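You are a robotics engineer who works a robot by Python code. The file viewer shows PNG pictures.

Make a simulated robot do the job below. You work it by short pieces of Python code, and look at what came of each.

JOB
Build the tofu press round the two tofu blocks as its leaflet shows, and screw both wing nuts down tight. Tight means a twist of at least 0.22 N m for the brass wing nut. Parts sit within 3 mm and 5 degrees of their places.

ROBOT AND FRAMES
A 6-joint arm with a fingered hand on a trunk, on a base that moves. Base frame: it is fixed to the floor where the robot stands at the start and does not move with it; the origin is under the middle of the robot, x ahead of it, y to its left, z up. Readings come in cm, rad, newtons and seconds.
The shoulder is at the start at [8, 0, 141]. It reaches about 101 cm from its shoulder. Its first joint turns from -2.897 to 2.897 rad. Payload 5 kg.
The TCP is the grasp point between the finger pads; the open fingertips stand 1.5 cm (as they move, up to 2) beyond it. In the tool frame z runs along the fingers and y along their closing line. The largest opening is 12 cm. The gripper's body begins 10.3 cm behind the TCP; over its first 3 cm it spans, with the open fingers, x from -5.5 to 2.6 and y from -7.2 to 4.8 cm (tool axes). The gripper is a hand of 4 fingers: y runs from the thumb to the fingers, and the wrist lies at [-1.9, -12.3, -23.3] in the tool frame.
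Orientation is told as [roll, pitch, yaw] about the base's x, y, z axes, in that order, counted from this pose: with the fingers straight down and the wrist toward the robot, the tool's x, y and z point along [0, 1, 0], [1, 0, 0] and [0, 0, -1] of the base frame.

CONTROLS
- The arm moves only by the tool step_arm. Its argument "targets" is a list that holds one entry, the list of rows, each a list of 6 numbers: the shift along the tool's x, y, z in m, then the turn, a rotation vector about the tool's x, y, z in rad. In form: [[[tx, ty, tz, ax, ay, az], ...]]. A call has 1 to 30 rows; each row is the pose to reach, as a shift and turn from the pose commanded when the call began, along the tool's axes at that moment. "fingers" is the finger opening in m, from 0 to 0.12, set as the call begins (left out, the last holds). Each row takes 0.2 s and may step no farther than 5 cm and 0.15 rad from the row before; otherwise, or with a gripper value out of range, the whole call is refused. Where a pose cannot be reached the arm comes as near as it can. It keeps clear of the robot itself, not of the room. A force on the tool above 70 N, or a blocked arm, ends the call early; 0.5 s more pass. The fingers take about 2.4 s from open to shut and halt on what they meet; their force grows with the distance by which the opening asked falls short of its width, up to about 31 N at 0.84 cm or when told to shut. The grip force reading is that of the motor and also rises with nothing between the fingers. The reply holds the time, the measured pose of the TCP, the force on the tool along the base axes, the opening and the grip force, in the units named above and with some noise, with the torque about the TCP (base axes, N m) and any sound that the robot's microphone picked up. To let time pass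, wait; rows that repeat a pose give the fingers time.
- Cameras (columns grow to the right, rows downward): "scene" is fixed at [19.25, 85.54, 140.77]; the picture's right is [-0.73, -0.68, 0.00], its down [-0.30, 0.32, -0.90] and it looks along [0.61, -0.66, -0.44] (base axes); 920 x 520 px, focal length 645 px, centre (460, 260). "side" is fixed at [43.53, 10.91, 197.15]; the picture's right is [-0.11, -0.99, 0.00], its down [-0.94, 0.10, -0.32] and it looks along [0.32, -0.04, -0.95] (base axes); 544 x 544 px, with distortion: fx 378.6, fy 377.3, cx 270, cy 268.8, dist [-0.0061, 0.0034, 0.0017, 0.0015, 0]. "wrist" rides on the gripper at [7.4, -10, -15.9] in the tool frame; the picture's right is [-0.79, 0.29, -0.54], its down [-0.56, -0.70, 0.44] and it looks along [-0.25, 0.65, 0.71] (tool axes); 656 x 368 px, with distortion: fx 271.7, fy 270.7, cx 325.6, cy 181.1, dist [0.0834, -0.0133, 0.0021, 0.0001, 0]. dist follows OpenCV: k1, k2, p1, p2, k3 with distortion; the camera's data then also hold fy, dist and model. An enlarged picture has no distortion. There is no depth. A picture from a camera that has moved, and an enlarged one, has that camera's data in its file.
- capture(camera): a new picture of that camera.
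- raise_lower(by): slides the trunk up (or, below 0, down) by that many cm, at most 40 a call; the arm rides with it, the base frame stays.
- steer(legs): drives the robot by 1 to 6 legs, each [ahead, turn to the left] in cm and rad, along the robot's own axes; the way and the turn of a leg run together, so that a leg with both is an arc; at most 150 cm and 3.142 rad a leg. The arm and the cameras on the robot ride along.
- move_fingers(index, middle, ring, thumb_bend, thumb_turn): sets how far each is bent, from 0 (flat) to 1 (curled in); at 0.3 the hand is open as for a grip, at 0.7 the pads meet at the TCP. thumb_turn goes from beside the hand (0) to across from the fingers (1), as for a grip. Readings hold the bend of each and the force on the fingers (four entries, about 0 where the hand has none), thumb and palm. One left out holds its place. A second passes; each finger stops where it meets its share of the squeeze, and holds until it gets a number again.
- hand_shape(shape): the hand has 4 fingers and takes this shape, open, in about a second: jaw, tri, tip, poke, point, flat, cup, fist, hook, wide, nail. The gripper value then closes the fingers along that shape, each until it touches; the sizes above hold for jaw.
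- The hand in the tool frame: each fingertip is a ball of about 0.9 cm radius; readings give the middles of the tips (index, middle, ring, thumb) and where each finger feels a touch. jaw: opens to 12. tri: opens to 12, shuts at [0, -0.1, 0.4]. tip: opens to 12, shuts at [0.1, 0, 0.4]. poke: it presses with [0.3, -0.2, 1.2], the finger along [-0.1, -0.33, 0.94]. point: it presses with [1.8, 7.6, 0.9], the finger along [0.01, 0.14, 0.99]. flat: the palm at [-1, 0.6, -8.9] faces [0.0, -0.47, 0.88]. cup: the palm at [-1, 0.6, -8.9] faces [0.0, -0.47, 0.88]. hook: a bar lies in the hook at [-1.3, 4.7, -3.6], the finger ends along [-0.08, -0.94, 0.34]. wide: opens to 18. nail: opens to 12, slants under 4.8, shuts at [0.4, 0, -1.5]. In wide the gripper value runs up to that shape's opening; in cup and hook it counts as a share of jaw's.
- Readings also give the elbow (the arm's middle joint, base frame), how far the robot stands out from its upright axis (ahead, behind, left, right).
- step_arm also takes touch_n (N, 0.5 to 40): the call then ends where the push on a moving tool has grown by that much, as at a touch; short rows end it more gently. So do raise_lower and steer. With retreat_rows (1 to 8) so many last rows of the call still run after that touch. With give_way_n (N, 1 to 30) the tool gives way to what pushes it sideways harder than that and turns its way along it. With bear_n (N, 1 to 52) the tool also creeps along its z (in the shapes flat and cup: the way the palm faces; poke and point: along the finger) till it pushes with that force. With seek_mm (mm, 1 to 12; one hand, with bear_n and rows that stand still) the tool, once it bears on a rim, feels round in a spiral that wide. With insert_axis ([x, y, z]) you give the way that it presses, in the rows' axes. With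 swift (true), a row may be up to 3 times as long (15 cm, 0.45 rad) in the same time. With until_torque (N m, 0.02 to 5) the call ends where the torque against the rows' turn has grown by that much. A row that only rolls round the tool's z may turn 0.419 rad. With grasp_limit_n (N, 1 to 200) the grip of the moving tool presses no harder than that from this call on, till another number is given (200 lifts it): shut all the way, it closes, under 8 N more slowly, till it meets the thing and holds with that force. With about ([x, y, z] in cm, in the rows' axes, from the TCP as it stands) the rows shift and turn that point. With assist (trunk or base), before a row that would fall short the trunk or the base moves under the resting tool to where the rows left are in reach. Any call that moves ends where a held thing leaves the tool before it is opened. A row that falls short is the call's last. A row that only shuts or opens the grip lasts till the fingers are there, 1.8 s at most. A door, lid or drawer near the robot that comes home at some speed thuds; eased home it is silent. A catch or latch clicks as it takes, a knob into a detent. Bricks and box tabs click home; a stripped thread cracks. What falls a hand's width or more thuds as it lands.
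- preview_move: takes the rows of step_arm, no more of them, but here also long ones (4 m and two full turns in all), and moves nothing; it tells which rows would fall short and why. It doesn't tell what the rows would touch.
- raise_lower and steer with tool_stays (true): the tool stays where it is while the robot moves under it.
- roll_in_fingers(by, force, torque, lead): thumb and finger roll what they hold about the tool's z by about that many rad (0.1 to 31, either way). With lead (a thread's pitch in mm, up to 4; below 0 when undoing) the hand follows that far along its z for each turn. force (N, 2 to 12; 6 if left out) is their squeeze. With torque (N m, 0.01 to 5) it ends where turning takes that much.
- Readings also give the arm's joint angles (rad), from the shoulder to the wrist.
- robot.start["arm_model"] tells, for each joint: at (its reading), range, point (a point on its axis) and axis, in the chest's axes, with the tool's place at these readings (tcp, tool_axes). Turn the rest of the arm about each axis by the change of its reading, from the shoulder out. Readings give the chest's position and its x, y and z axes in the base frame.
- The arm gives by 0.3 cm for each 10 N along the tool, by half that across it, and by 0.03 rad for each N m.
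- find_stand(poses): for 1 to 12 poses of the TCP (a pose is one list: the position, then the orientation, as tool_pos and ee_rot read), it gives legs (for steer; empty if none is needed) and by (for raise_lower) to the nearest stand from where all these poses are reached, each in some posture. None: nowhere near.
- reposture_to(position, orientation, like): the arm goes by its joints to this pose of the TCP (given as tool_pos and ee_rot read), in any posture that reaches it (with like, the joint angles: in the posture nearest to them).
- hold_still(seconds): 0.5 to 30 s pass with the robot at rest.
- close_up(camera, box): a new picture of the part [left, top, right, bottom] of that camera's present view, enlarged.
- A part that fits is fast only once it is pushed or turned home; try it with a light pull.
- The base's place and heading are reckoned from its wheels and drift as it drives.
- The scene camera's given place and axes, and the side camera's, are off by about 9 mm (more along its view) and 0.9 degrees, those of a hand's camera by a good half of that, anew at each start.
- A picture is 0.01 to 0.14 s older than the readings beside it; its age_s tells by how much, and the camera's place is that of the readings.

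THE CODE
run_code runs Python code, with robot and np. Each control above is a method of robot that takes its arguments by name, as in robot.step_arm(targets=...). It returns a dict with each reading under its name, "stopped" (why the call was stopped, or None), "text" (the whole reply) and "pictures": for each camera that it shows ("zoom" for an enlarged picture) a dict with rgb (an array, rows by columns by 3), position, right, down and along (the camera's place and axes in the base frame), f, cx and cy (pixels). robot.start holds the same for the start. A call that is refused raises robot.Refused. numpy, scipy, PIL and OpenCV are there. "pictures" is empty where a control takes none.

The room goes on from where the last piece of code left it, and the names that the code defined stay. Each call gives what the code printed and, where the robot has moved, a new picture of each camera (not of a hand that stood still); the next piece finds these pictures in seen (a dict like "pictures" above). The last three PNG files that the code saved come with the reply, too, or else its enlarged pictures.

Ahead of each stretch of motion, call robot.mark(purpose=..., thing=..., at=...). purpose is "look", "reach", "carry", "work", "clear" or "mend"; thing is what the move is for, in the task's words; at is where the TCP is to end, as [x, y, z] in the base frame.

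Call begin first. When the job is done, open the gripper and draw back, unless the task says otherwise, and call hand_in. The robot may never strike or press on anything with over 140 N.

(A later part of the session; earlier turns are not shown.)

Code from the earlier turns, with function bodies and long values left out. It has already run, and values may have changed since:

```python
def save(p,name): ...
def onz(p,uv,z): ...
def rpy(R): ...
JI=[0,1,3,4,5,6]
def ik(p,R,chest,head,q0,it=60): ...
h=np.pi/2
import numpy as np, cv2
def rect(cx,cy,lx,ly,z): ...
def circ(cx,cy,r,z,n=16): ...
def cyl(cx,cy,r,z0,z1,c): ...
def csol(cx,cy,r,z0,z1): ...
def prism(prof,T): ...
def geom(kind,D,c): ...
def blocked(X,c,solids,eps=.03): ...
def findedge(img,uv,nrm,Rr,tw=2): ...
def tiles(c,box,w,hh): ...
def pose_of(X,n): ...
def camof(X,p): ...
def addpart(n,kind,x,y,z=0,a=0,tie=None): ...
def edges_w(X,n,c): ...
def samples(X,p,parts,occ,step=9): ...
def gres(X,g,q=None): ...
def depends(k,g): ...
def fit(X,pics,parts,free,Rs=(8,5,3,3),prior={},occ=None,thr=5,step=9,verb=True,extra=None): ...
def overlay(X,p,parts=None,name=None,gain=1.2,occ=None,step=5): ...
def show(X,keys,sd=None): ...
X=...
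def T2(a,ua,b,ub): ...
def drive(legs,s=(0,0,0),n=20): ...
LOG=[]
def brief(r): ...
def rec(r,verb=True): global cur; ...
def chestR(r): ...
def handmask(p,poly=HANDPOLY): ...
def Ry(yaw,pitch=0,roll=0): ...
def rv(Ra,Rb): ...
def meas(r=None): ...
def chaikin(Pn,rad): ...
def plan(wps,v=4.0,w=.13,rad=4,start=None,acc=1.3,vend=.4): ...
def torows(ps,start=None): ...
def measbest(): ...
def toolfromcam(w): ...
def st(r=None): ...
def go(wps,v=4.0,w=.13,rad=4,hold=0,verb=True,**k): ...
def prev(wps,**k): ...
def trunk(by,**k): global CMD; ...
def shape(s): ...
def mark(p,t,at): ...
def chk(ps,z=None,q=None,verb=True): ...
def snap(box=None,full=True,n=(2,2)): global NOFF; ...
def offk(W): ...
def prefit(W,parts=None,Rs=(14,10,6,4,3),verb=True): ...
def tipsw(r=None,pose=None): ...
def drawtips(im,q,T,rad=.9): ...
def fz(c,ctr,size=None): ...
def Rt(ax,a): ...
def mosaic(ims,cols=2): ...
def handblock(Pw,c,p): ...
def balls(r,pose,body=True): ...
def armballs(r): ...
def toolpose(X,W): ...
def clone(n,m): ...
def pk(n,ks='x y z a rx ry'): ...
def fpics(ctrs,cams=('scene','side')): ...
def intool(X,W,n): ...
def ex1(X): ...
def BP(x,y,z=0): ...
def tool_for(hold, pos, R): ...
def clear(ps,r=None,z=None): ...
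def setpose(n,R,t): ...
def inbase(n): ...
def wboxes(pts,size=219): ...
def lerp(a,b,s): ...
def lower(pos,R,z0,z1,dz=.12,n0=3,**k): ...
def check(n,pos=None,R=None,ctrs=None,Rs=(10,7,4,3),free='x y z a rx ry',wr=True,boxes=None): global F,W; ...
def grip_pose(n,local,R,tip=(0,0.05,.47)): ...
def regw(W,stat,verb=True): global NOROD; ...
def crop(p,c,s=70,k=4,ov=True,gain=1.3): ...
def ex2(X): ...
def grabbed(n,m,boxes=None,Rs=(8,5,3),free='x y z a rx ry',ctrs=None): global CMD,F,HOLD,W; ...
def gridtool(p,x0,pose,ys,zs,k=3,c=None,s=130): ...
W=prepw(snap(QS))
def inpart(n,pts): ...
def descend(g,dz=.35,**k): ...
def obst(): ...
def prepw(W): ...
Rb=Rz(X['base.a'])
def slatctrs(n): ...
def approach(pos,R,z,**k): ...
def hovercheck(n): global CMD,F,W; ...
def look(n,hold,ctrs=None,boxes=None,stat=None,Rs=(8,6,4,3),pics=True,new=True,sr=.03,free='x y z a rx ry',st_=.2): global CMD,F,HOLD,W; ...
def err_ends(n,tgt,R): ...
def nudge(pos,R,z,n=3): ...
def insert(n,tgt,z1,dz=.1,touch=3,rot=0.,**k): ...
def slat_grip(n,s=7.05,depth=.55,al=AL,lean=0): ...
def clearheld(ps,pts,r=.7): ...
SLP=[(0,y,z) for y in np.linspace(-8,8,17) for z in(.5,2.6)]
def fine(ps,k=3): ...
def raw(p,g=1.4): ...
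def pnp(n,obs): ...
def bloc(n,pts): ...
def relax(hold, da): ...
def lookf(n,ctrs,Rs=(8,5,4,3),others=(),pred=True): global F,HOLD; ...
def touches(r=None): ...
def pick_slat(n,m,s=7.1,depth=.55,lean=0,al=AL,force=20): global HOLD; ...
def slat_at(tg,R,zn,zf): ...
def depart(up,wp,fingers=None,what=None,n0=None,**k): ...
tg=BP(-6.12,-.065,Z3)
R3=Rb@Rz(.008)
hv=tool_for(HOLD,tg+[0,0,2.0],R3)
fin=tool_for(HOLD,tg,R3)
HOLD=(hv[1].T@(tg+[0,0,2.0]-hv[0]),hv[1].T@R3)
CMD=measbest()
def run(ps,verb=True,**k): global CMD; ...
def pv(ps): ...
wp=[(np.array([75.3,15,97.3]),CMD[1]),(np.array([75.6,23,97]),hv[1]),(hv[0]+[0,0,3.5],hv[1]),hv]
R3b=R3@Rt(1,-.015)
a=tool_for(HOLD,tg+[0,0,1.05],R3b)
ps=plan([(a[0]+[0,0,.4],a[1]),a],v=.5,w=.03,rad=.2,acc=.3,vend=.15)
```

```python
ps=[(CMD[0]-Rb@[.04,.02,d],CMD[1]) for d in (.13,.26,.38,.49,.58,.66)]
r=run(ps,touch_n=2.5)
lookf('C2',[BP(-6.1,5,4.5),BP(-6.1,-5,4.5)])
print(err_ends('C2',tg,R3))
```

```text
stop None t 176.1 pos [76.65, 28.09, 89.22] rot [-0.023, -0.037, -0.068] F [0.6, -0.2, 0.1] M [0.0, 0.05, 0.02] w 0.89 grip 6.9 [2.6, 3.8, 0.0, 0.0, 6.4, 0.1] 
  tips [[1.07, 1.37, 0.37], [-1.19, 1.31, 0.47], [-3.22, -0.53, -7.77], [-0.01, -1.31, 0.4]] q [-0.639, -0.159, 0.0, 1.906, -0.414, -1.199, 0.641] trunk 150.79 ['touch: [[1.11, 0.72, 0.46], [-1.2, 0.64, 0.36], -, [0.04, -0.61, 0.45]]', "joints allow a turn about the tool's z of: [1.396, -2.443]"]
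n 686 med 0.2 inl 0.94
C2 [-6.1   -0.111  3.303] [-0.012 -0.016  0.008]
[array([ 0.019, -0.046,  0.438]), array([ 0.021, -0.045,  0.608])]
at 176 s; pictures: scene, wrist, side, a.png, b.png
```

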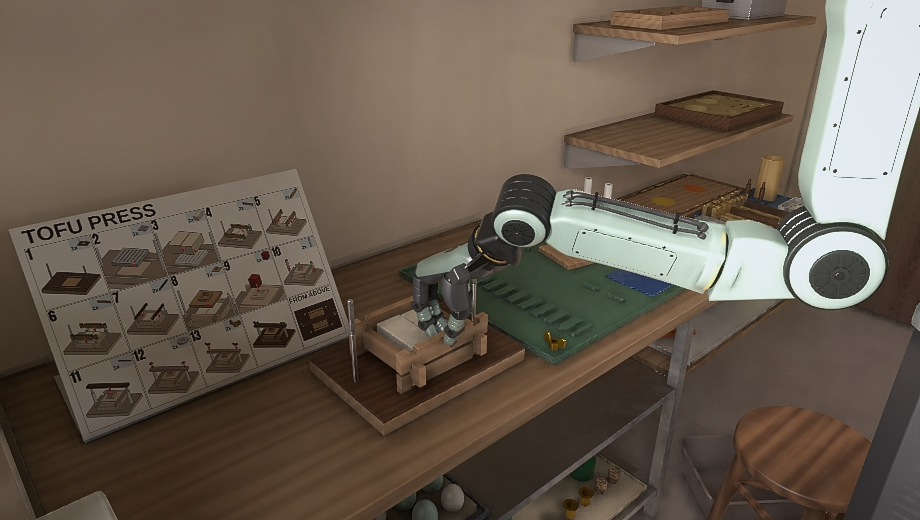

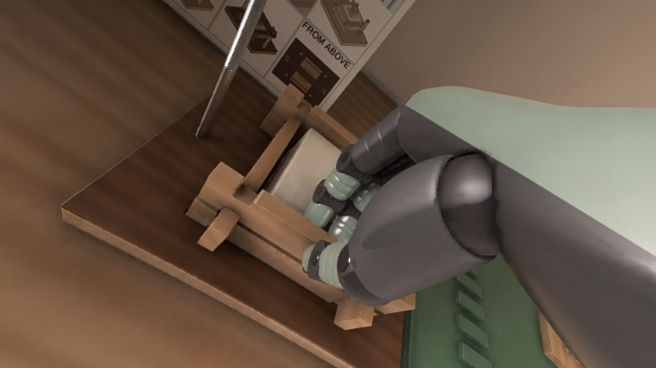

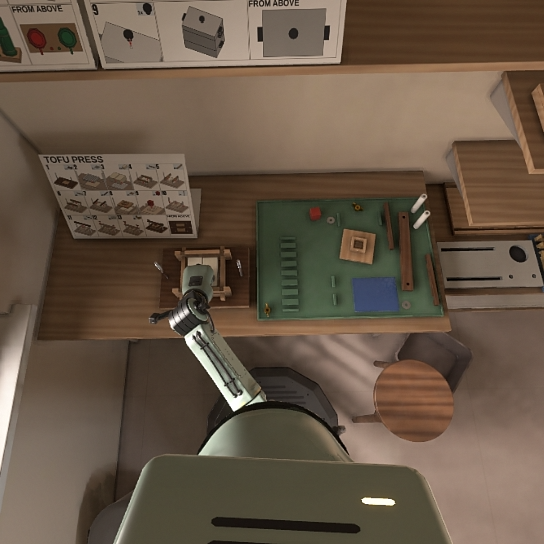

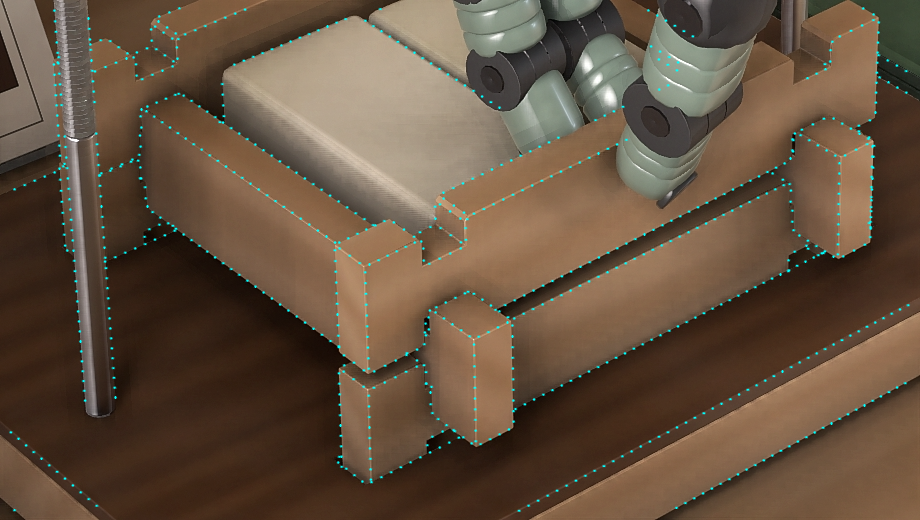

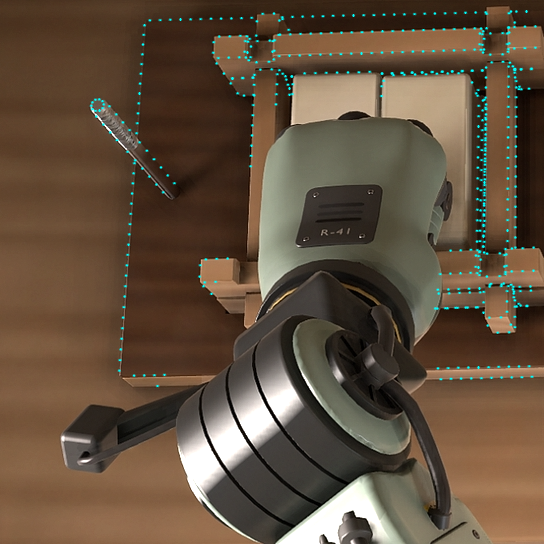

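```python
mark('clear','wall slat',CMD[0]+[0,0,4])
r=run([CMD],fingers=.02)
check('C2',tg,R3,ctrs=[BP(-6.1,5,4.5),BP(-6.1,-5,4.5)],wr=False)
p1=fz('side',pose_of(X,'d1')[1]+[-3,-3,0]);p2=fz('side',pose_of(X,'d2')[1]);p3=fz('scene',pose_of(X,'d1')[1]+[-8,-4,0])
save(mosaic([raw(p1,1.8),raw(p2,1.8)]),'b.png');save(raw(p3,1.8),'c.png')
for n in ['d1','d2','bar','u1','u2','lid','n1','w1','w2']:show(X,pk(n,'x y z a'))
```

```text
stop None t 177.6 pos [76.65, 28.08, 89.22] rot [-0.023, -0.037, -0.068] F [0.8, -0.1, -0.3] M [-0.02, -0.04, 0.0] w 2.12 grip 0.1 [0.1, 0.1, 0.0, 0.0, 0.0, 0.0] 
  tips [[1.08, 1.97, 0.33], [-1.13, 1.9, 0.53], [-3.3, -0.83, -6.72], [0.03, -2.01, 0.3]] q [-0.639, -0.159, 0.0, 1.906, -0.414, -1.199, 0.641] trunk 150.79 ['mean force: [-0.2, 0.22, -0.25]', "joints allow a turn about the tool's z of: [1.396, -2.443]"]
n 661 med 0.32 inl 0.9
C2 in base [-6.133 -0.125  2.757] [0.007 0.011 0.008] sd [0.019 0.018 0.017 0.001 0.002 0.005]
d1.x=93.728  d1.y=-34.849  d1.z=0.000  d1.a=1.474
d2.x=73.581  d2.y=-44.531  d2.z=0.000  d2.a=1.491
bar.x=84.391  bar.y=-38.362  bar.z=0.000  bar.a=1.394
u1.x=98.812  u1.y=-44.974  u1.z=0.000  u1.a=0.000
u2.x=92.834  u2.y=-44.408  u2.z=0.000  u2.a=0.000
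lid.x=87.793  lid.y=-23.205  lid.z=0.000  lid.a=-0.311
n1.x=101.654  n1.y=-25.780  n1.z=0.000  n1.a=0.900
w1.x=98.435  w1.y=-16.092  w1.z=0.000  w1.a=0.000
w2.x=66.431  w2.y=-34.659  w2.z=0.000  w2.a=0.000
at 178 s; pictures: scene, wrist, side, a.png, b.png, c.png
```

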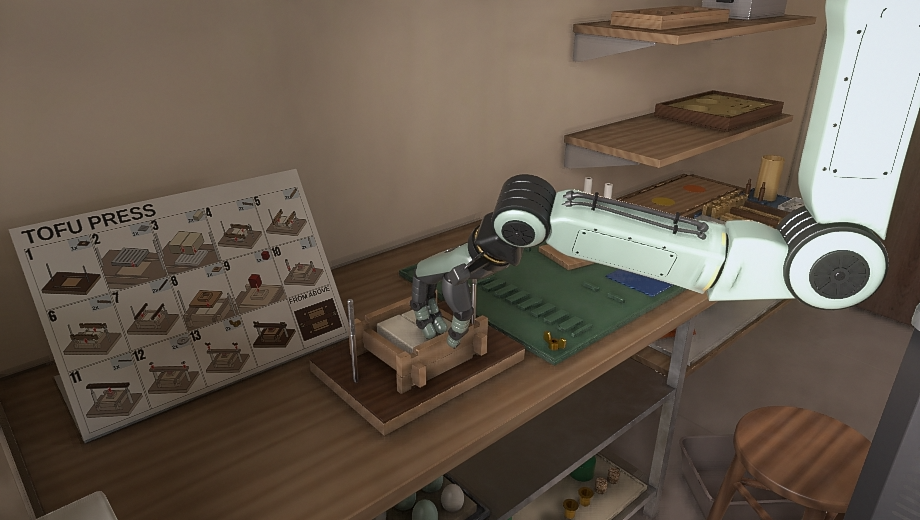

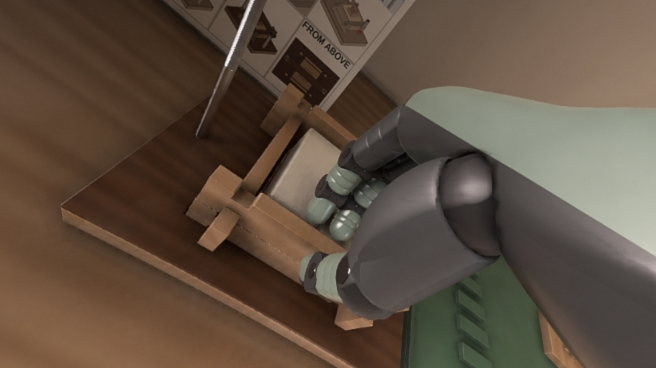

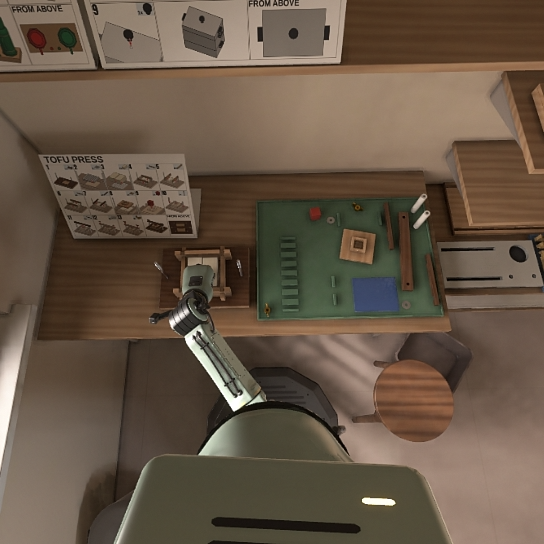

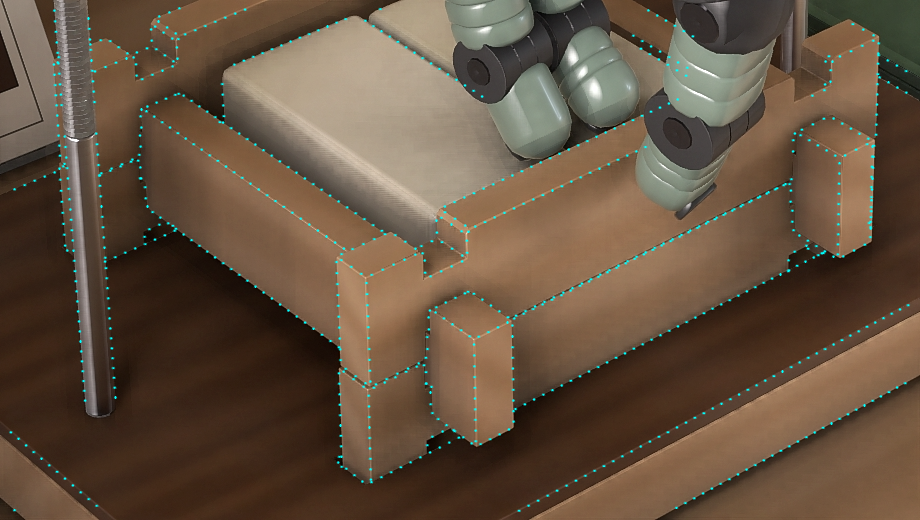

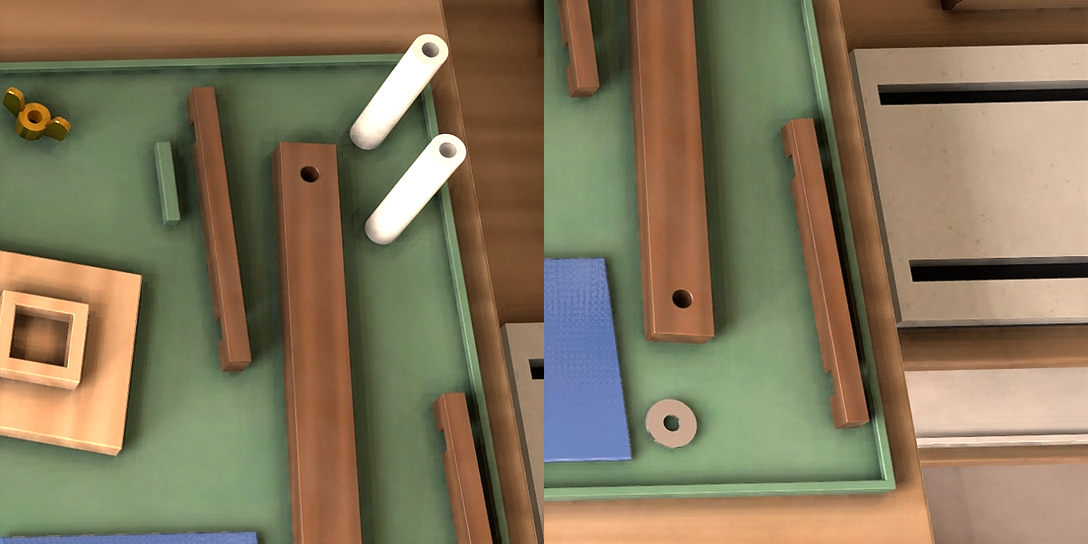

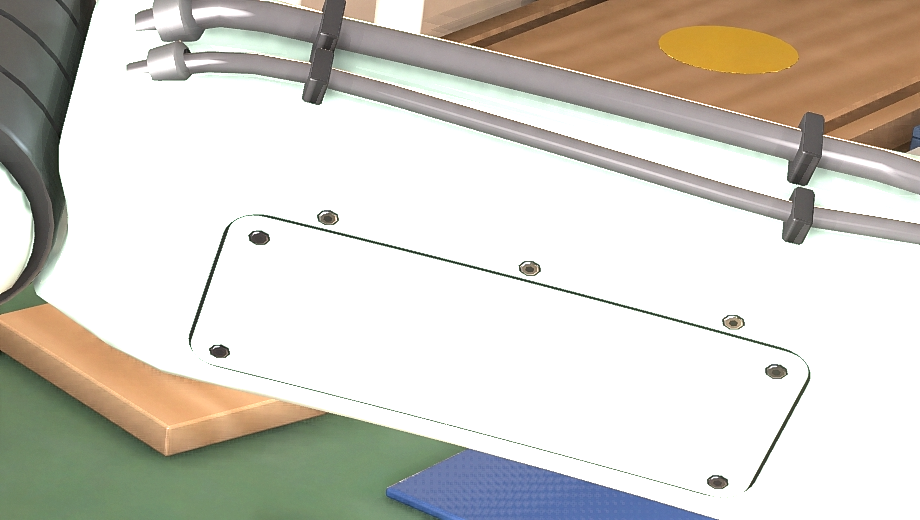

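```python
F=fpics([pose_of(X,'d1')[1]+[-3,-3,0],pose_of(X,'d2')[1]],cams=('side',))
for n in ['d1','d2','bar','u1','u2']:
    sd=fit(X,F,[n],pk(n,'x y a' if n[0]!='u' else 'x y'),Rs=(6,4,3),step=6,verb=False);show(X,pk(n,'x y a'),sd)
show(X,pk('tray','x y z a'))
save(mosaic([overlay(X,p,step=8,gain=1.8) for p in F]),'a.png')
Rt_,tt=pose_of(X,'tray');c=np.array([[s*X['yL']/2,u*X['yW']/2,X['yH']] for s in(1,-1) for u in(1,-1)])@Rt_.T+tt
print(c);print('tray corners in d2',inpart('d2',c))
q=camof(X,F[0]);print('rib in d1',inpart('d1',np.array([onz(q,uv,X['zy']+.6) for uv in [(168,219),(180,218),(170,143),(156,143)]])))
q=camof(X,F[1]);print('rim in d2',inpart('d2',np.array([onz(q,uv,X['zy']+.41) for uv in [(886-544,481),(894-544,481),(822-544,100),(828-544,100)]])))
save(mosaic([raw(fz('side',pose_of(X,'d2')[1]+[-4,0,0],size=45),1.8),raw(fz('side',pose_of(X,'d1')[1]+[-2,0,0],size=45),1.8)]),'b.png')
```

```text
d1.x=93.728±0.035  d1.y=-34.848±0.014  d1.a=1.474±0.002
d2.x=73.546±0.032  d2.y=-44.533±0.012  d2.a=1.492±0.002
bar.x=84.368±0.025  bar.y=-38.358±0.010  bar.a=1.393±0.001
u1.x=98.818±0.032  u1.y=-44.981±0.032  u1.a=0.000
u2.x=92.837±0.031  u2.y=-44.407±0.032  u2.a=0.000
tray.x=85.004  tray.y=-18.490  tray.z=0.000  tray.a=-0.096
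[[108.477   8.43   81.395]
 [102.911 -49.394  81.395]
 [ 67.096  12.414  81.395]
 [ 61.53  -45.411  81.395]]
tray corners in d2 [[ 55.556 -30.64    0.414]
 [ -2.527 -29.657   0.414]
 [ 56.26   10.926   0.414]
 [ -1.823  11.909   0.414]]
rib in d1 [[ 2.705 -0.659  0.6  ]
 [ 2.017 -0.706  0.6  ]
 [ 2.038 -5.459  0.6  ]
 [ 2.842 -5.478  0.6  ]]
rim in d2 [[-1.371 11.468  0.41 ]
 [-1.789 11.485  0.41 ]
 [-1.807 -9.991  0.41 ]
 [-2.139 -9.978  0.41 ]]
at 178 s; pictures: a.png, b.png
```

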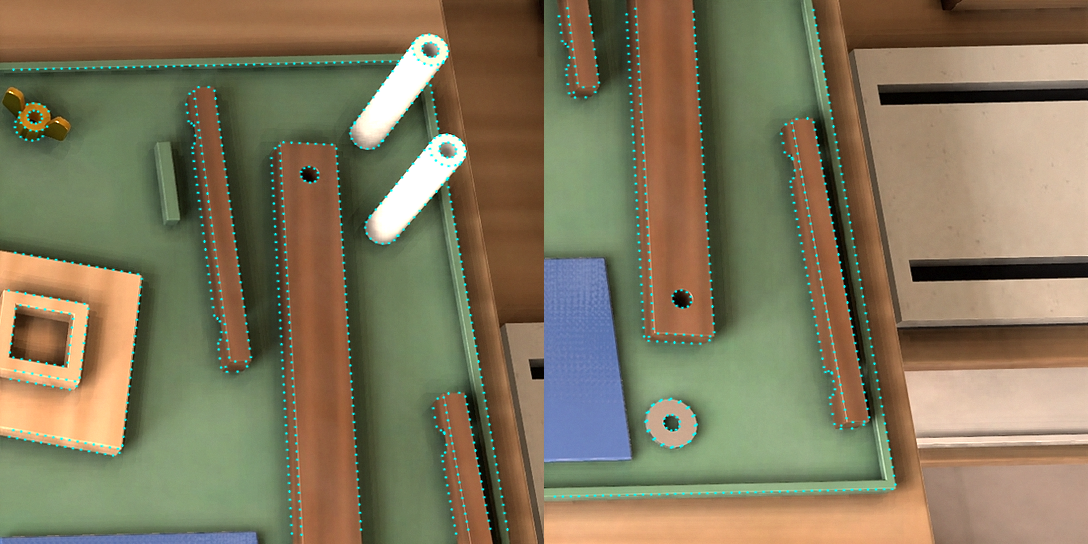

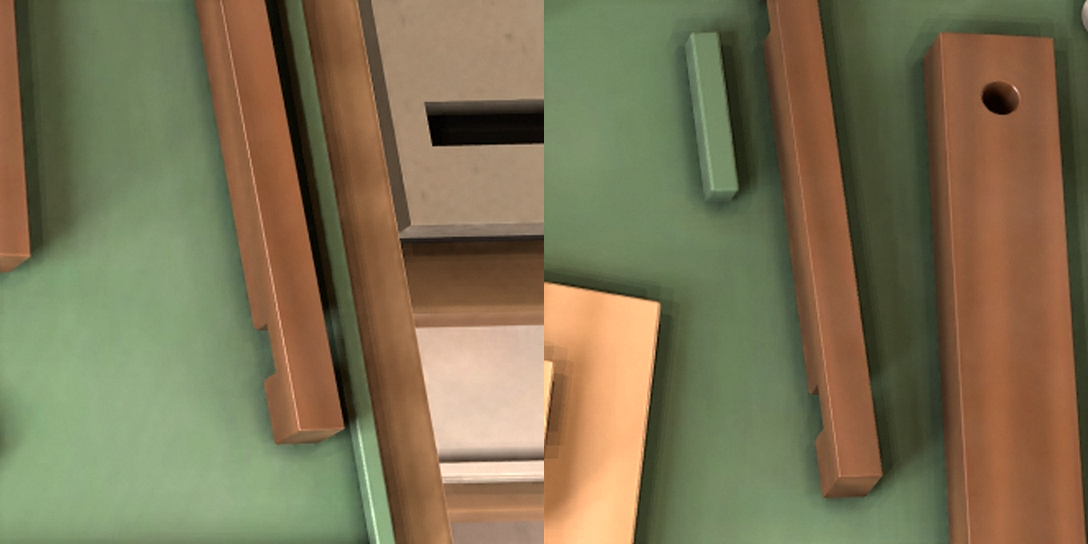

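```python
g=grip_pose('d1',(0,3.1,X['dH']),Ry(X['d1.a']-np.pi,0),tip=(0,.0,-.03));print(g[0],rpy(g[1]))
hov=(g[0]+[0,0,1.7],g[1])
up=plan([(CMD[0]+[0,0,3],CMD[1])],v=3,vend=.8)
wp=[(CMD[0]+[-.8,-2,8],CMD[1]),([76.2,14,98.3],Ry(-.3)),([84,-15,96],Ry(-1.1)),(np.r_[hov[0][:2]+[-.5,2],92],hov[1]),(hov[0]+[0,0,4],hov[1]),hov]
ps=plan(wp,start=up[-1]);chk(up+ps);clear(fine(up+ps));pv(up+ps)
Z4=4.36
fin=(BP(-3.1,-6.13,Z4+1.52),Ry(X['base.a']-h+.011)); chk([lerp(g,fin,s) for s in np.linspace(0,1,12)]); clear([fin])
```

```text
[ 90.643 -34.548  82.494] [ 0.     0.    -1.668]
rows 25 maxerr 1.92 qmin [-0.64 -0.2   0.11 -0.76 -1.43  0.42] qmax [ 0.46  0.94  2.22 -0.28 -0.86  1.56] maxdq 0.39 elbow low [ 37.  11. 110.] elbow end [ 63.  -5. 125.]
clear {'RR': (2.1, 0), 'u2': (3.8, 6)}
would fall short: row 23, 24, 25 (row 23: the arm is stretched; short by 0.5 cm and 0.0 rad; the last pose is in reach with the trunk moved by -15.0 cm; with assist the robot looks for a place from which the rows are in reach)
fingertips at the last pose, as now bent (base frame): [[91.8, -36.4, 83.8], [89.6, -36.2, 83.7], [87.7, -33.3, 90.9], [91.1, -32.4, 83.9]]
rows 12 maxerr 146.92 qmin [-0.88  0.89  0.03 -2.16 -1.88  1.56] qmax [ 0.46  2.16  0.12 -0.75 -0.84  3.  ] maxdq 1.45 elbow low [ 62.  -5. 124.] elbow end [ 59.  33. 177.]
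clear {'RR': (0.7, 8)}
at 178 s; pictures: scene, wrist, side
```

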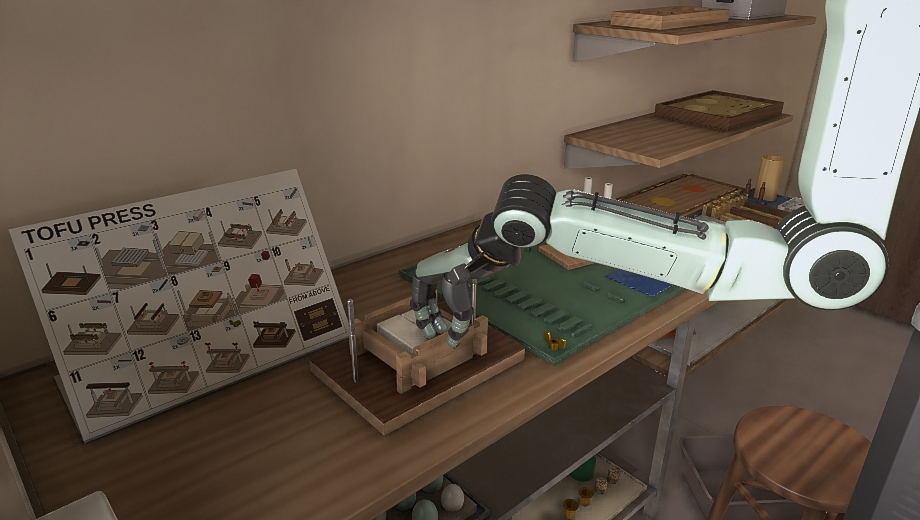

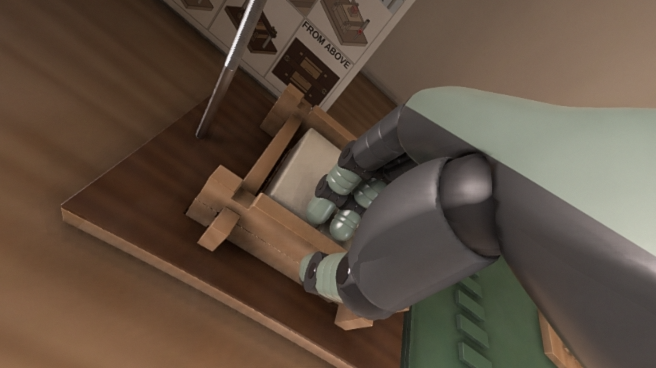

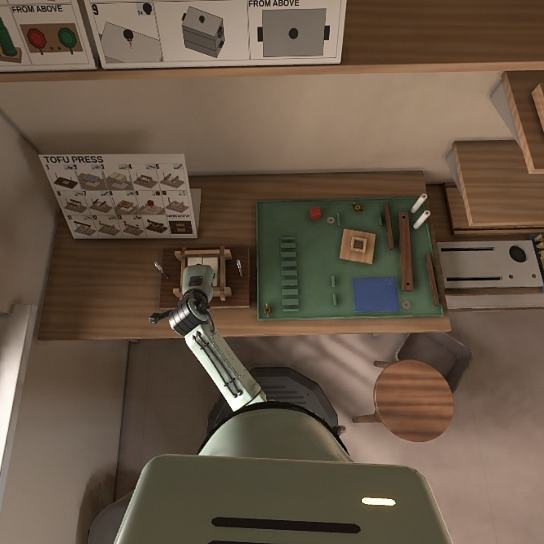

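```python
print(JI, [(j.get('range')) for j in robot.start['arm_model']['joints']] if 'joints' in robot.start['arm_model'] else robot.start['arm_model'])
def reach(pose,z):
    mid=(np.array([84,0,95.]),Ry(0))
    ps=[lerp(mid,pose,s) for s in np.linspace(0,1,8)]
    ch=np.array(cur['chest position'],float);ch[2]=z;hd=np.arctan2(cur['chest axes'][0][1],cur['chest axes'][0][0])
    q=np.array([.2,.1,0,1.9,.1,-1.4,-.2])
    for p,R in ps:q,e,el=ik(p,R,ch,hd,q)
    return e,q[JI],el
def table(P,zs=(150,146,142,138,134,130,126,122)):
    for n,p in P.items():
        s=''
        for z in zs:
            e,q,el=reach(p,z);s+=(f' {z}:{q[1]:.2f},{q[2]:.2f},{q[4]:.2f}' if e<.1 else f' {z}:------x------')
        print(f'{n:9s}',s)
ba=X['base.a']
P={'d1':g,'d1fin':fin,'d1hi':(fin[0]+[0,0,11],fin[1]),'d2':grip_pose('d2',(0,3.1,1.6),Ry(X['d2.a']-np.pi,0)),'d2fin':(BP(3.1,6.1,5.9),Ry(ba+h)),'d2hi':(BP(3.1,6.1,16),Ry(ba+h)),
'lid':(np.array([87.8,-23.2,83.5]),Ry(-.311)),'lidfin':(BP(0,0,7.5),Ry(ba)),'red':(np.array([100.8,-11,83.5]),Ry(0)),'redfin':(BP(0,0,9),Ry(ba)),
'u2':(np.array([92.8,-44.4,89.5]),Ry(-.7)),'u1':(np.array([98.8,-45,89.5]),Ry(-.7)),'uRhi':(BP(0,-11.8,24),Ry(0)),'uLhi':(BP(0,11.8,24),Ry(0.3)),'uL':(BP(0,11.8,9),Ry(0.3)),
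'bar':(np.array([84.4,-38.4,82.5]),Ry(1.394-np.pi)),'barhi':(BP(0,0,18),Ry(ba)),'w1':(np.array([98.4,-16,83]),Ry(-.3)),'w2':(np.array([66.4,-34.6,83]),Ry(-.9)),'n1':(np.array([101.6,-25.8,83]),Ry(-.6)),'n2':(np.array([69.7,9,83]),Ry(0)),'n2b':(np.array([69.7,9,83]),Ry(h)),'nR':(BP(0,-11.8,15),Ry(0)),'nL':(BP(0,11.8,15),Ry(0.3))}
table(P)
```

```text
[0, 1, 3, 4, 5, 6] {'at': [0.98751, 0.49602, 0.0, 1.96245, 0.58329, -1.99334, -0.61593], 'range': [[-2.86234, 2.86234], [-1.15192, 2.16421], [0.0, 0.0], [0.03491, 2.56563], [-2.86234, 2.86234], [-2.00713, 2.00713], [-3.00197, 3.00197]], 'point': [[7.99, 0.02, 10.51], [7.99, 0.02, 0.01], [11.19, -4.83, -10.73], [20.54, -19.0, -33.95], [25.98, -27.23, -27.96], [34.01, -39.41, -10.03], [38.22, -39.41, -15.62]], 'axis': [[0.0001, -0.0001, -1.0], [-0.8346, -0.5508, 0.0], [0.0, 0.0, 0.0], [-0.8346, -0.5508, 0.0], [0.3477, -0.5268, 0.7757], [-0.4613, -0.8163, -0.3476], [0.6019, -0.0001, -0.7986]], 'slides': [False, False, False, False, False, False, False], 'tcp': [46.31, -37.47, -33.33], 'tool_axes': [[0.0, 1.0, -0.0001], [1.0, 0.0, 0.0001], [0.0001, -0.0001, -1.0]]}
d1         150:------x------ 146:0.85,0.34,-0.99 142:0.73,0.70,-1.18 138:0.70,0.88,-1.31 134:0.69,1.01,-1.41 130:0.70,1.11,-1.50 126:0.73,1.18,-1.58 122:0.76,1.25,-1.66
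d1fin      150:------x------ 146:------x------ 142:------x------ 138:------x------ 134:------x------ 130:------x------ 126:------x------ 122:------x------
d1hi       150:------x------ 146:------x------ 142:------x------ 138:------x------ 134:------x------ 130:------x------ 126:------x------ 122:------x------
d2         150:0.46,0.96,-0.98 146:0.43,1.12,-1.10 142:0.43,1.25,-1.20 138:0.43,1.36,-1.31 134:0.45,1.45,-1.41 130:0.47,1.53,-1.50 126:0.51,1.59,-1.59 122:0.56,1.64,-1.68
d2fin      150:0.35,1.30,-1.47 146:0.36,1.41,-1.57 142:0.37,1.51,-1.66 138:0.39,1.59,-1.74 134:0.43,1.66,-1.83 130:0.47,1.72,-1.91 126:0.52,1.76,-1.98 122:------x------
d2hi       150:0.38,1.55,-1.70 146:0.41,1.63,-1.79 142:0.45,1.69,-1.87 138:0.50,1.74,-1.95 134:------x------ 130:------x------ 126:------x------ 122:------x------
lid        150:0.35,1.16,-0.91 146:0.33,1.29,-1.03 142:0.33,1.41,-1.15 138:0.34,1.51,-1.25 134:0.37,1.60,-1.36 130:0.40,1.67,-1.46 126:0.44,1.73,-1.56 122:0.49,1.78,-1.66
lidfin     150:-0.01,1.82,-1.25 146:0.01,1.92,-1.36 142:0.04,2.01,-1.47 138:0.08,2.09,-1.59 134:0.14,2.16,-1.70 130:0.20,2.21,-1.82 126:0.28,2.26,-1.94 122:------x------
red        150:0.57,0.79,-0.79 146:0.53,0.98,-0.93 142:0.52,1.12,-1.05 138:0.52,1.23,-1.17 134:0.53,1.33,-1.27 130:0.55,1.41,-1.37 126:0.59,1.47,-1.46 122:0.63,1.52,-1.55
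redfin     150:-0.00,1.86,-1.29 146:0.02,1.96,-1.40 142:0.05,2.04,-1.52 138:0.10,2.11,-1.63 134:0.16,2.18,-1.75 130:0.23,2.23,-1.87 126:0.31,2.27,-1.98 122:------x------
u2         150:------x------ 146:1.02,0.21,-0.59 142:0.87,0.63,-0.87 138:0.85,0.79,-1.00 134:0.86,0.90,-1.12 130:0.87,0.98,-1.22 126:0.90,1.04,-1.31 122:0.94,1.09,-1.39
u1         150:------x------ 146:------x------ 142:------x------ 138:------x------ 134:1.17,0.26,-0.78 130:1.09,0.54,-0.99 126:1.09,0.66,-1.10 122:1.11,0.73,-1.20
uRhi       150:0.05,2.28,-1.69 146:0.13,2.34,-1.82 142:0.21,2.39,-1.96 138:------x------ 134:------x------ 130:------x------ 126:------x------ 122:------x------
uLhi       150:0.26,2.00,-1.63 146:0.32,2.05,-1.74 142:0.39,2.09,-1.85 138:0.46,2.12,-1.95 134:------x------ 130:------x------ 126:------x------ 122:------x------
uL         150:0.13,1.71,-1.21 146:0.15,1.80,-1.32 142:0.18,1.88,-1.43 138:0.22,1.95,-1.54 134:0.27,2.01,-1.65 130:0.33,2.06,-1.77 126:0.40,2.10,-1.87 122:0.48,2.13,-1.98
bar        150:------x------ 146:0.69,0.67,-1.11 142:0.64,0.87,-1.24 138:0.62,1.02,-1.35 134:0.63,1.13,-1.44 130:0.64,1.22,-1.53 126:0.67,1.29,-1.62 122:0.70,1.35,-1.70
barhi      150:0.06,2.06,-1.55 146:0.11,2.13,-1.66 142:0.18,2.19,-1.78 138:0.25,2.24,-1.89 134:------x------ 130:------x------ 126:------x------ 122:------x------
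w1         150:0.51,0.87,-0.75 146:0.48,1.05,-0.89 142:0.47,1.18,-1.02 138:0.47,1.30,-1.13 134:0.49,1.39,-1.24 130:0.51,1.47,-1.34 126:0.54,1.53,-1.44 122:0.59,1.58,-1.53
w2         150:0.13,1.44,-0.94 146:0.12,1.57,-1.05 142:0.13,1.68,-1.17 138:0.15,1.77,-1.28 134:0.17,1.86,-1.39 130:0.21,1.93,-1.51 126:0.26,2.00,-1.62 122:0.32,2.05,-1.73
n1         150:------x------ 146:0.78,0.51,-0.64 142:0.70,0.77,-0.83 138:0.68,0.93,-0.97 134:0.68,1.05,-1.08 130:0.69,1.14,-1.19 126:0.72,1.22,-1.29 122:0.75,1.28,-1.38
n2         150:-0.40,1.95,-0.92 146:-0.41,2.07,-1.03 142:-0.41,2.18,-1.15 138:-0.39,2.29,-1.27 134:-0.36,2.39,-1.40 130:-0.30,2.49,-1.54 126:------x------ 122:------x------
n2b        150:0.01,1.59,-1.82 146:0.01,1.71,-1.92 142:------x------ 138:------x------ 134:------x------ 130:------x------ 126:------x------ 122:------x------
nR         150:-0.06,2.11,-1.40 146:-0.02,2.19,-1.53 142:0.04,2.26,-1.65 138:0.11,2.33,-1.79 134:0.19,2.38,-1.92 130:------x------ 126:------x------ 122:------x------
nL         150:0.16,1.84,-1.38 146:0.20,1.92,-1.49 142:0.24,1.99,-1.60 138:0.30,2.04,-1.71 134:0.37,2.09,-1.82 130:0.44,2.12,-1.93 126:------x------ 122:------x------
at 178 s; pictures: none, as the robot has not moved
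```

```python
def scan(pos,z,yaws,R0=np.eye(3)):
    ch=np.array(cur['chest position'],float);ch[2]=z;hd=np.arctan2(cur['chest axes'][0][1],cur['chest axes'][0][0])
    e,q6,_=reach((pos,Ry(0)),z);q=np.zeros(7);q[JI]=q6;out=[]
    for y in yaws:
        q,e,el=ik(pos,Ry(y)@R0,ch,hd,q);out.append((round(y,2),round(e,2),q[JI].round(2)))
    return out
for z in (156,150,142):
    print(z)
    for o in scan(fin[0],z,np.arange(0,-1.9,-.165))[6:]:print(o)
for off in (-3.2,3.2):
    for yaw in (h,-h):
        p=(BP(off,-6.1,5.9),Ry(ba+yaw));B=balls(cur,p);c=np.array([b[0] for b in B]);rad=np.array([b[1] for b in B]);oc=np.array([x[0] for x in obst()['RR']])
        d=np.linalg.norm(c[:,None]-oc[None],axis=2)-rad[:,None]-.4;print(off,yaw,d.min().round(2),d.min(1).argmin(),[reach(p,z)[0].round(2) for z in (156,150,146,142)])
print(robot.find_stand(poses=[list(fin[0])+list(rpy(fin[1]))])['text'])
```

```text
156
(np.float64(-0.99), np.float64(0.0), array([-0.62,  0.04,  1.54, -0.64, -1.54,  1.51]))
(np.float64(-1.16), np.float64(0.0), array([-0.62,  0.1 ,  1.48, -0.64, -1.64,  1.65]))
(np.float64(-1.32), np.float64(0.0), array([-0.62,  0.15,  1.41, -0.63, -1.72,  1.79]))
(np.float64(-1.48), np.float64(0.0), array([-0.61,  0.2 ,  1.34, -0.6 , -1.8 ,  1.93]))
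(np.float64(-1.65), np.float64(0.0), array([-0.6 ,  0.25,  1.27, -0.56, -1.86,  2.08]))
(np.float64(-1.82), np.float64(0.0), array([-0.58,  0.3 ,  1.2 , -0.5 , -1.92,  2.22]))
150
(np.float64(-0.99), np.float64(0.0), array([-0.62,  0.04,  1.72, -0.65, -1.68,  1.4 ]))
(np.float64(-1.16), np.float64(0.0), array([-0.62,  0.09,  1.66, -0.66, -1.78,  1.55]))
(np.float64(-1.32), np.float64(0.0), array([-0.62,  0.14,  1.59, -0.65, -1.87,  1.69]))
(np.float64(-1.48), np.float64(0.0), array([-0.61,  0.19,  1.53, -0.63, -1.95,  1.83]))
(np.float64(-1.65), np.float64(0.36), array([-0.6 ,  0.24,  1.46, -0.59, -2.01,  1.97]))
(np.float64(-1.82), np.float64(2.85), array([-0.58,  0.29,  1.4 , -0.54, -2.01,  2.12]))
142
(np.float64(-0.99), np.float64(0.0), array([-0.62,  0.08,  1.91, -0.68, -1.87,  1.26]))
(np.float64(-1.16), np.float64(0.0), array([-0.62,  0.13,  1.85, -0.7 , -1.96,  1.4 ]))
(np.float64(-1.32), np.float64(1.44), array([-0.62,  0.18,  1.79, -0.71, -2.01,  1.53]))
(np.float64(-1.48), np.float64(4.82), array([-0.61,  0.22,  1.73, -0.7 , -2.01,  1.67]))
(np.float64(-1.65), np.float64(8.11), array([-0.6 ,  0.27,  1.67, -0.68, -2.01,  1.81]))
(np.float64(-1.82), np.float64(11.24), array([-0.59,  0.32,  1.61, -0.64, -2.01,  1.96]))
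-3.2 1.5707963267948966 0.66 39 [np.float64(0.0), np.float64(0.0), np.float64(0.0), np.float64(0.0)]
-3.2 -1.5707963267948966 0.74 8 [np.float64(0.0), np.float64(0.68), np.float64(4.58), np.float64(8.5)]
3.2 1.5707963267948966 0.68 39 [np.float64(0.0), np.float64(0.0), np.float64(0.0), np.float64(0.0)]
3.2 -1.5707963267948966 0.57 29 [np.float64(0.0), np.float64(0.0), np.float64(0.7), np.float64(4.38)]
legs: [[0.0, -1.571], [-7.5, 0.0], [0.0, 1.571]]
by: 0.0
at 178 s; pictures: scene, wrist, side
```

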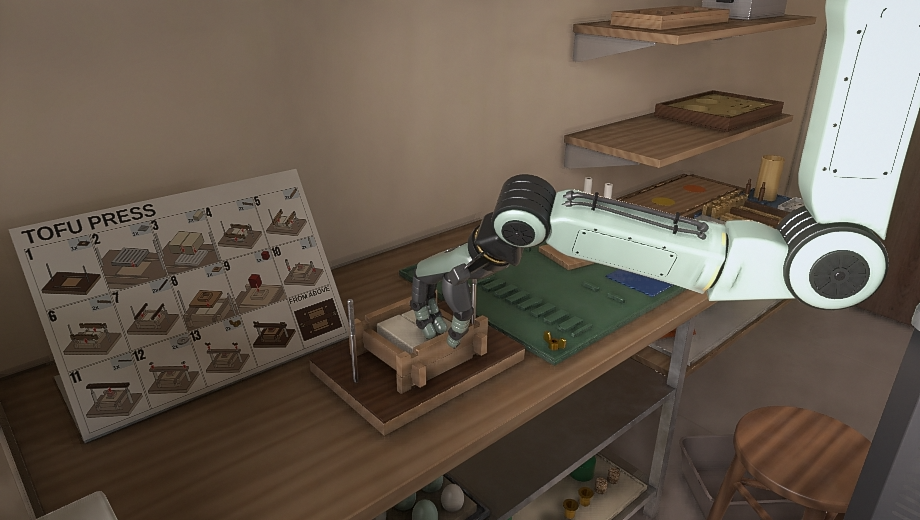

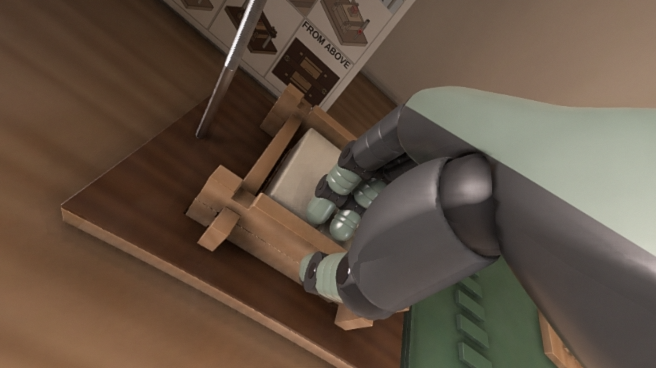

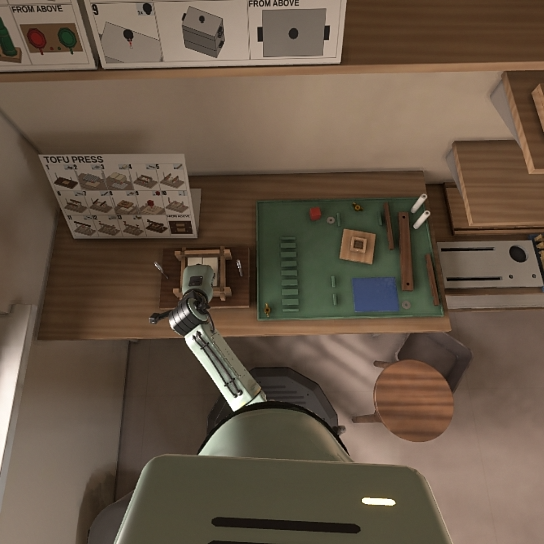

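```python
DZ=7.8
top=(hov[0]+[0,0,DZ],hov[1])
wp=[(CMD[0]+[-.8,-2,8],CMD[1]),([76.2,14,99],Ry(-.3)),([84,-15,97],Ry(-1.1)),(top[0]+[-1,4,2],hov[1]),top]
ps=plan(wp,start=up[-1]);chk(up+ps);clear(fine(up+ps));pv(up+ps);clear([hov,g],z=143)
```

```text
rows 24 maxerr 0.0 qmin [-0.64 -0.19  0.73 -0.61 -1.46  0.41] qmax [ 0.46  0.72  2.23 -0.28 -1.21  1.26] maxdq 0.19 elbow low [ 37.  11. 110.] elbow end [ 62.  -4. 123.]
clear {'RR': (2.4, 0)}
every row is in reach
fingertips at the last pose, as now bent (base frame): [[91.8, -36.4, 91.6], [89.6, -36.2, 91.5], [87.6, -33.3, 98.7], [91.1, -32.5, 91.7]]
clear {'u2': (3.8, 8)}
at 178 s; pictures: scene, wrist, side
```

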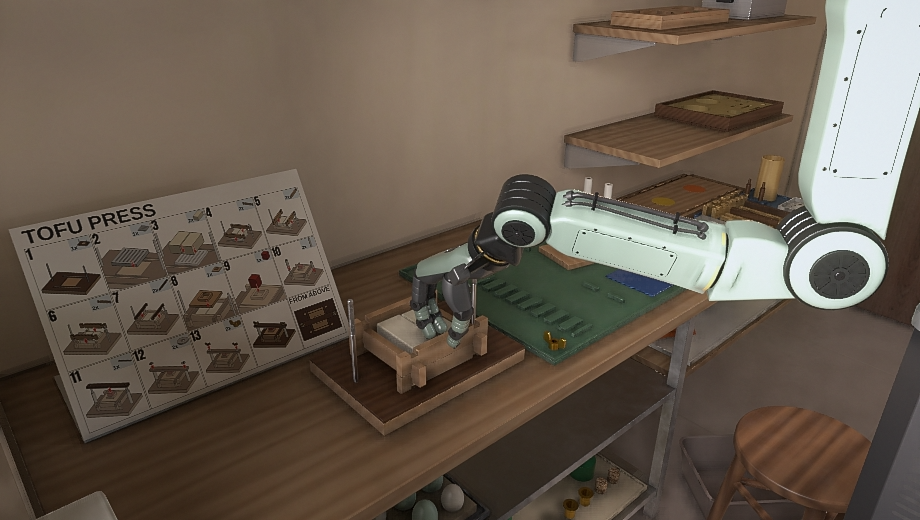

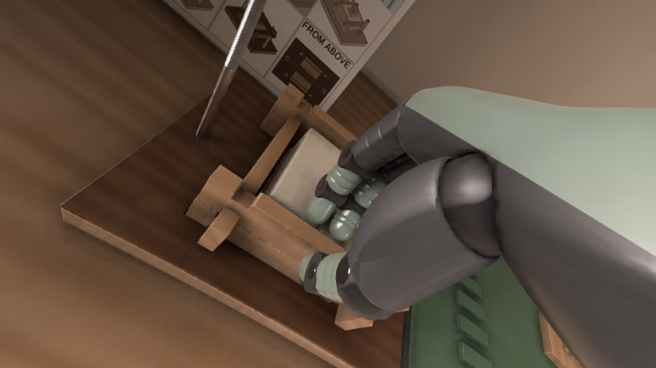

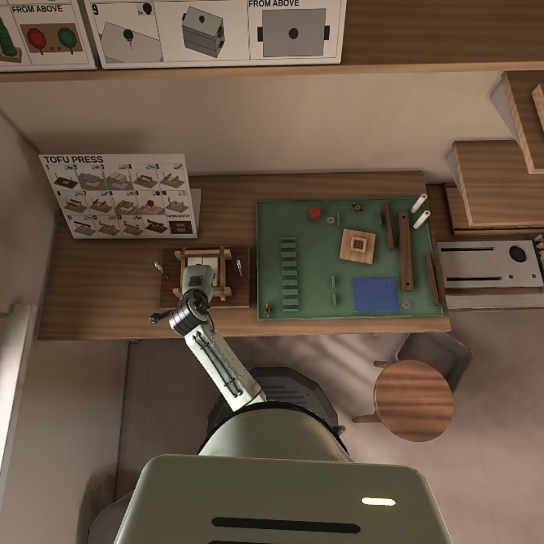

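```python
run(up,verb=False)
mark('reach','dark top slat',g[0])
run(ps,fingers=.016)
trunk(-DZ)
hovercheck('d1')
save(overlay(X,F[0],step=10,gain=1.6),'a.png');save(overlay(X,F[1],step=10,gain=1.6),'b.png');save(mosaic([overlay(X,p,step=10) for p in W[1:]]),'c.png')
```

```text
stop None t 183.1 pos [90.93, -34.45, 92.12] rot [0.002, 0.006, -1.665] F [0.6, -0.3, -0.1] M [0.03, -0.02, 0.02] w 1.52 grip 0.3 [0.0, 0.1, 0.1, 0.1, 0.0, 0.0] 
  tips [[1.1, 1.78, 0.46], [-1.06, 1.66, 0.5], [-3.33, -0.81, -6.48], [0.03, -1.85, 0.35]] q [0.459, 0.723, 0.0, 0.742, -0.606, -1.21, 1.25] trunk 150.79 ["joints allow a turn about the tool's z of: [0.175, -1.745]"]
stop None t 184.6 pos [90.86, -34.47, 84.26] rot [0.002, 0.003, -1.66] F [0.2, 0.6, -0.3] M [-0.01, 0.02, 0.02] w 1.52 grip 0.0 [0.0, 0.0, 0.0, 0.0, 0.0, 0.1] 
  tips [[1.1, 1.78, 0.46], [-1.06, 1.66, 0.5], [-3.33, -0.81, -6.48], [0.03, -1.85, 0.35]] q [0.459, 0.721, 0.0, 0.745, -0.606, -1.21, 1.25] trunk 142.93 []
n 812 med 0.28 inl 0.98
o47.0=0.076  o47.1=-0.122  o47.2=0.061  o47.3=-0.000  o47.4=0.001  o47.5=-0.001
n 471 med 0.26 inl 0.98
slat moved [-0.004 -0.002  0.   ] 0.0010079118753349992
tool [ 90.893 -34.464  84.224] [ 0.002  0.004 -1.664] cmd [ 90.643 -34.548  84.194] [ 0.     0.    -1.668]
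[[-1.663  1.75   2.776]
 [-1.548  3.91   2.733]
 [ 0.887  6.2    9.718]
 [ 1.964  2.829  2.9  ]]
at 185 s; pictures: scene, wrist, side, a.png, b.png, c.png
```

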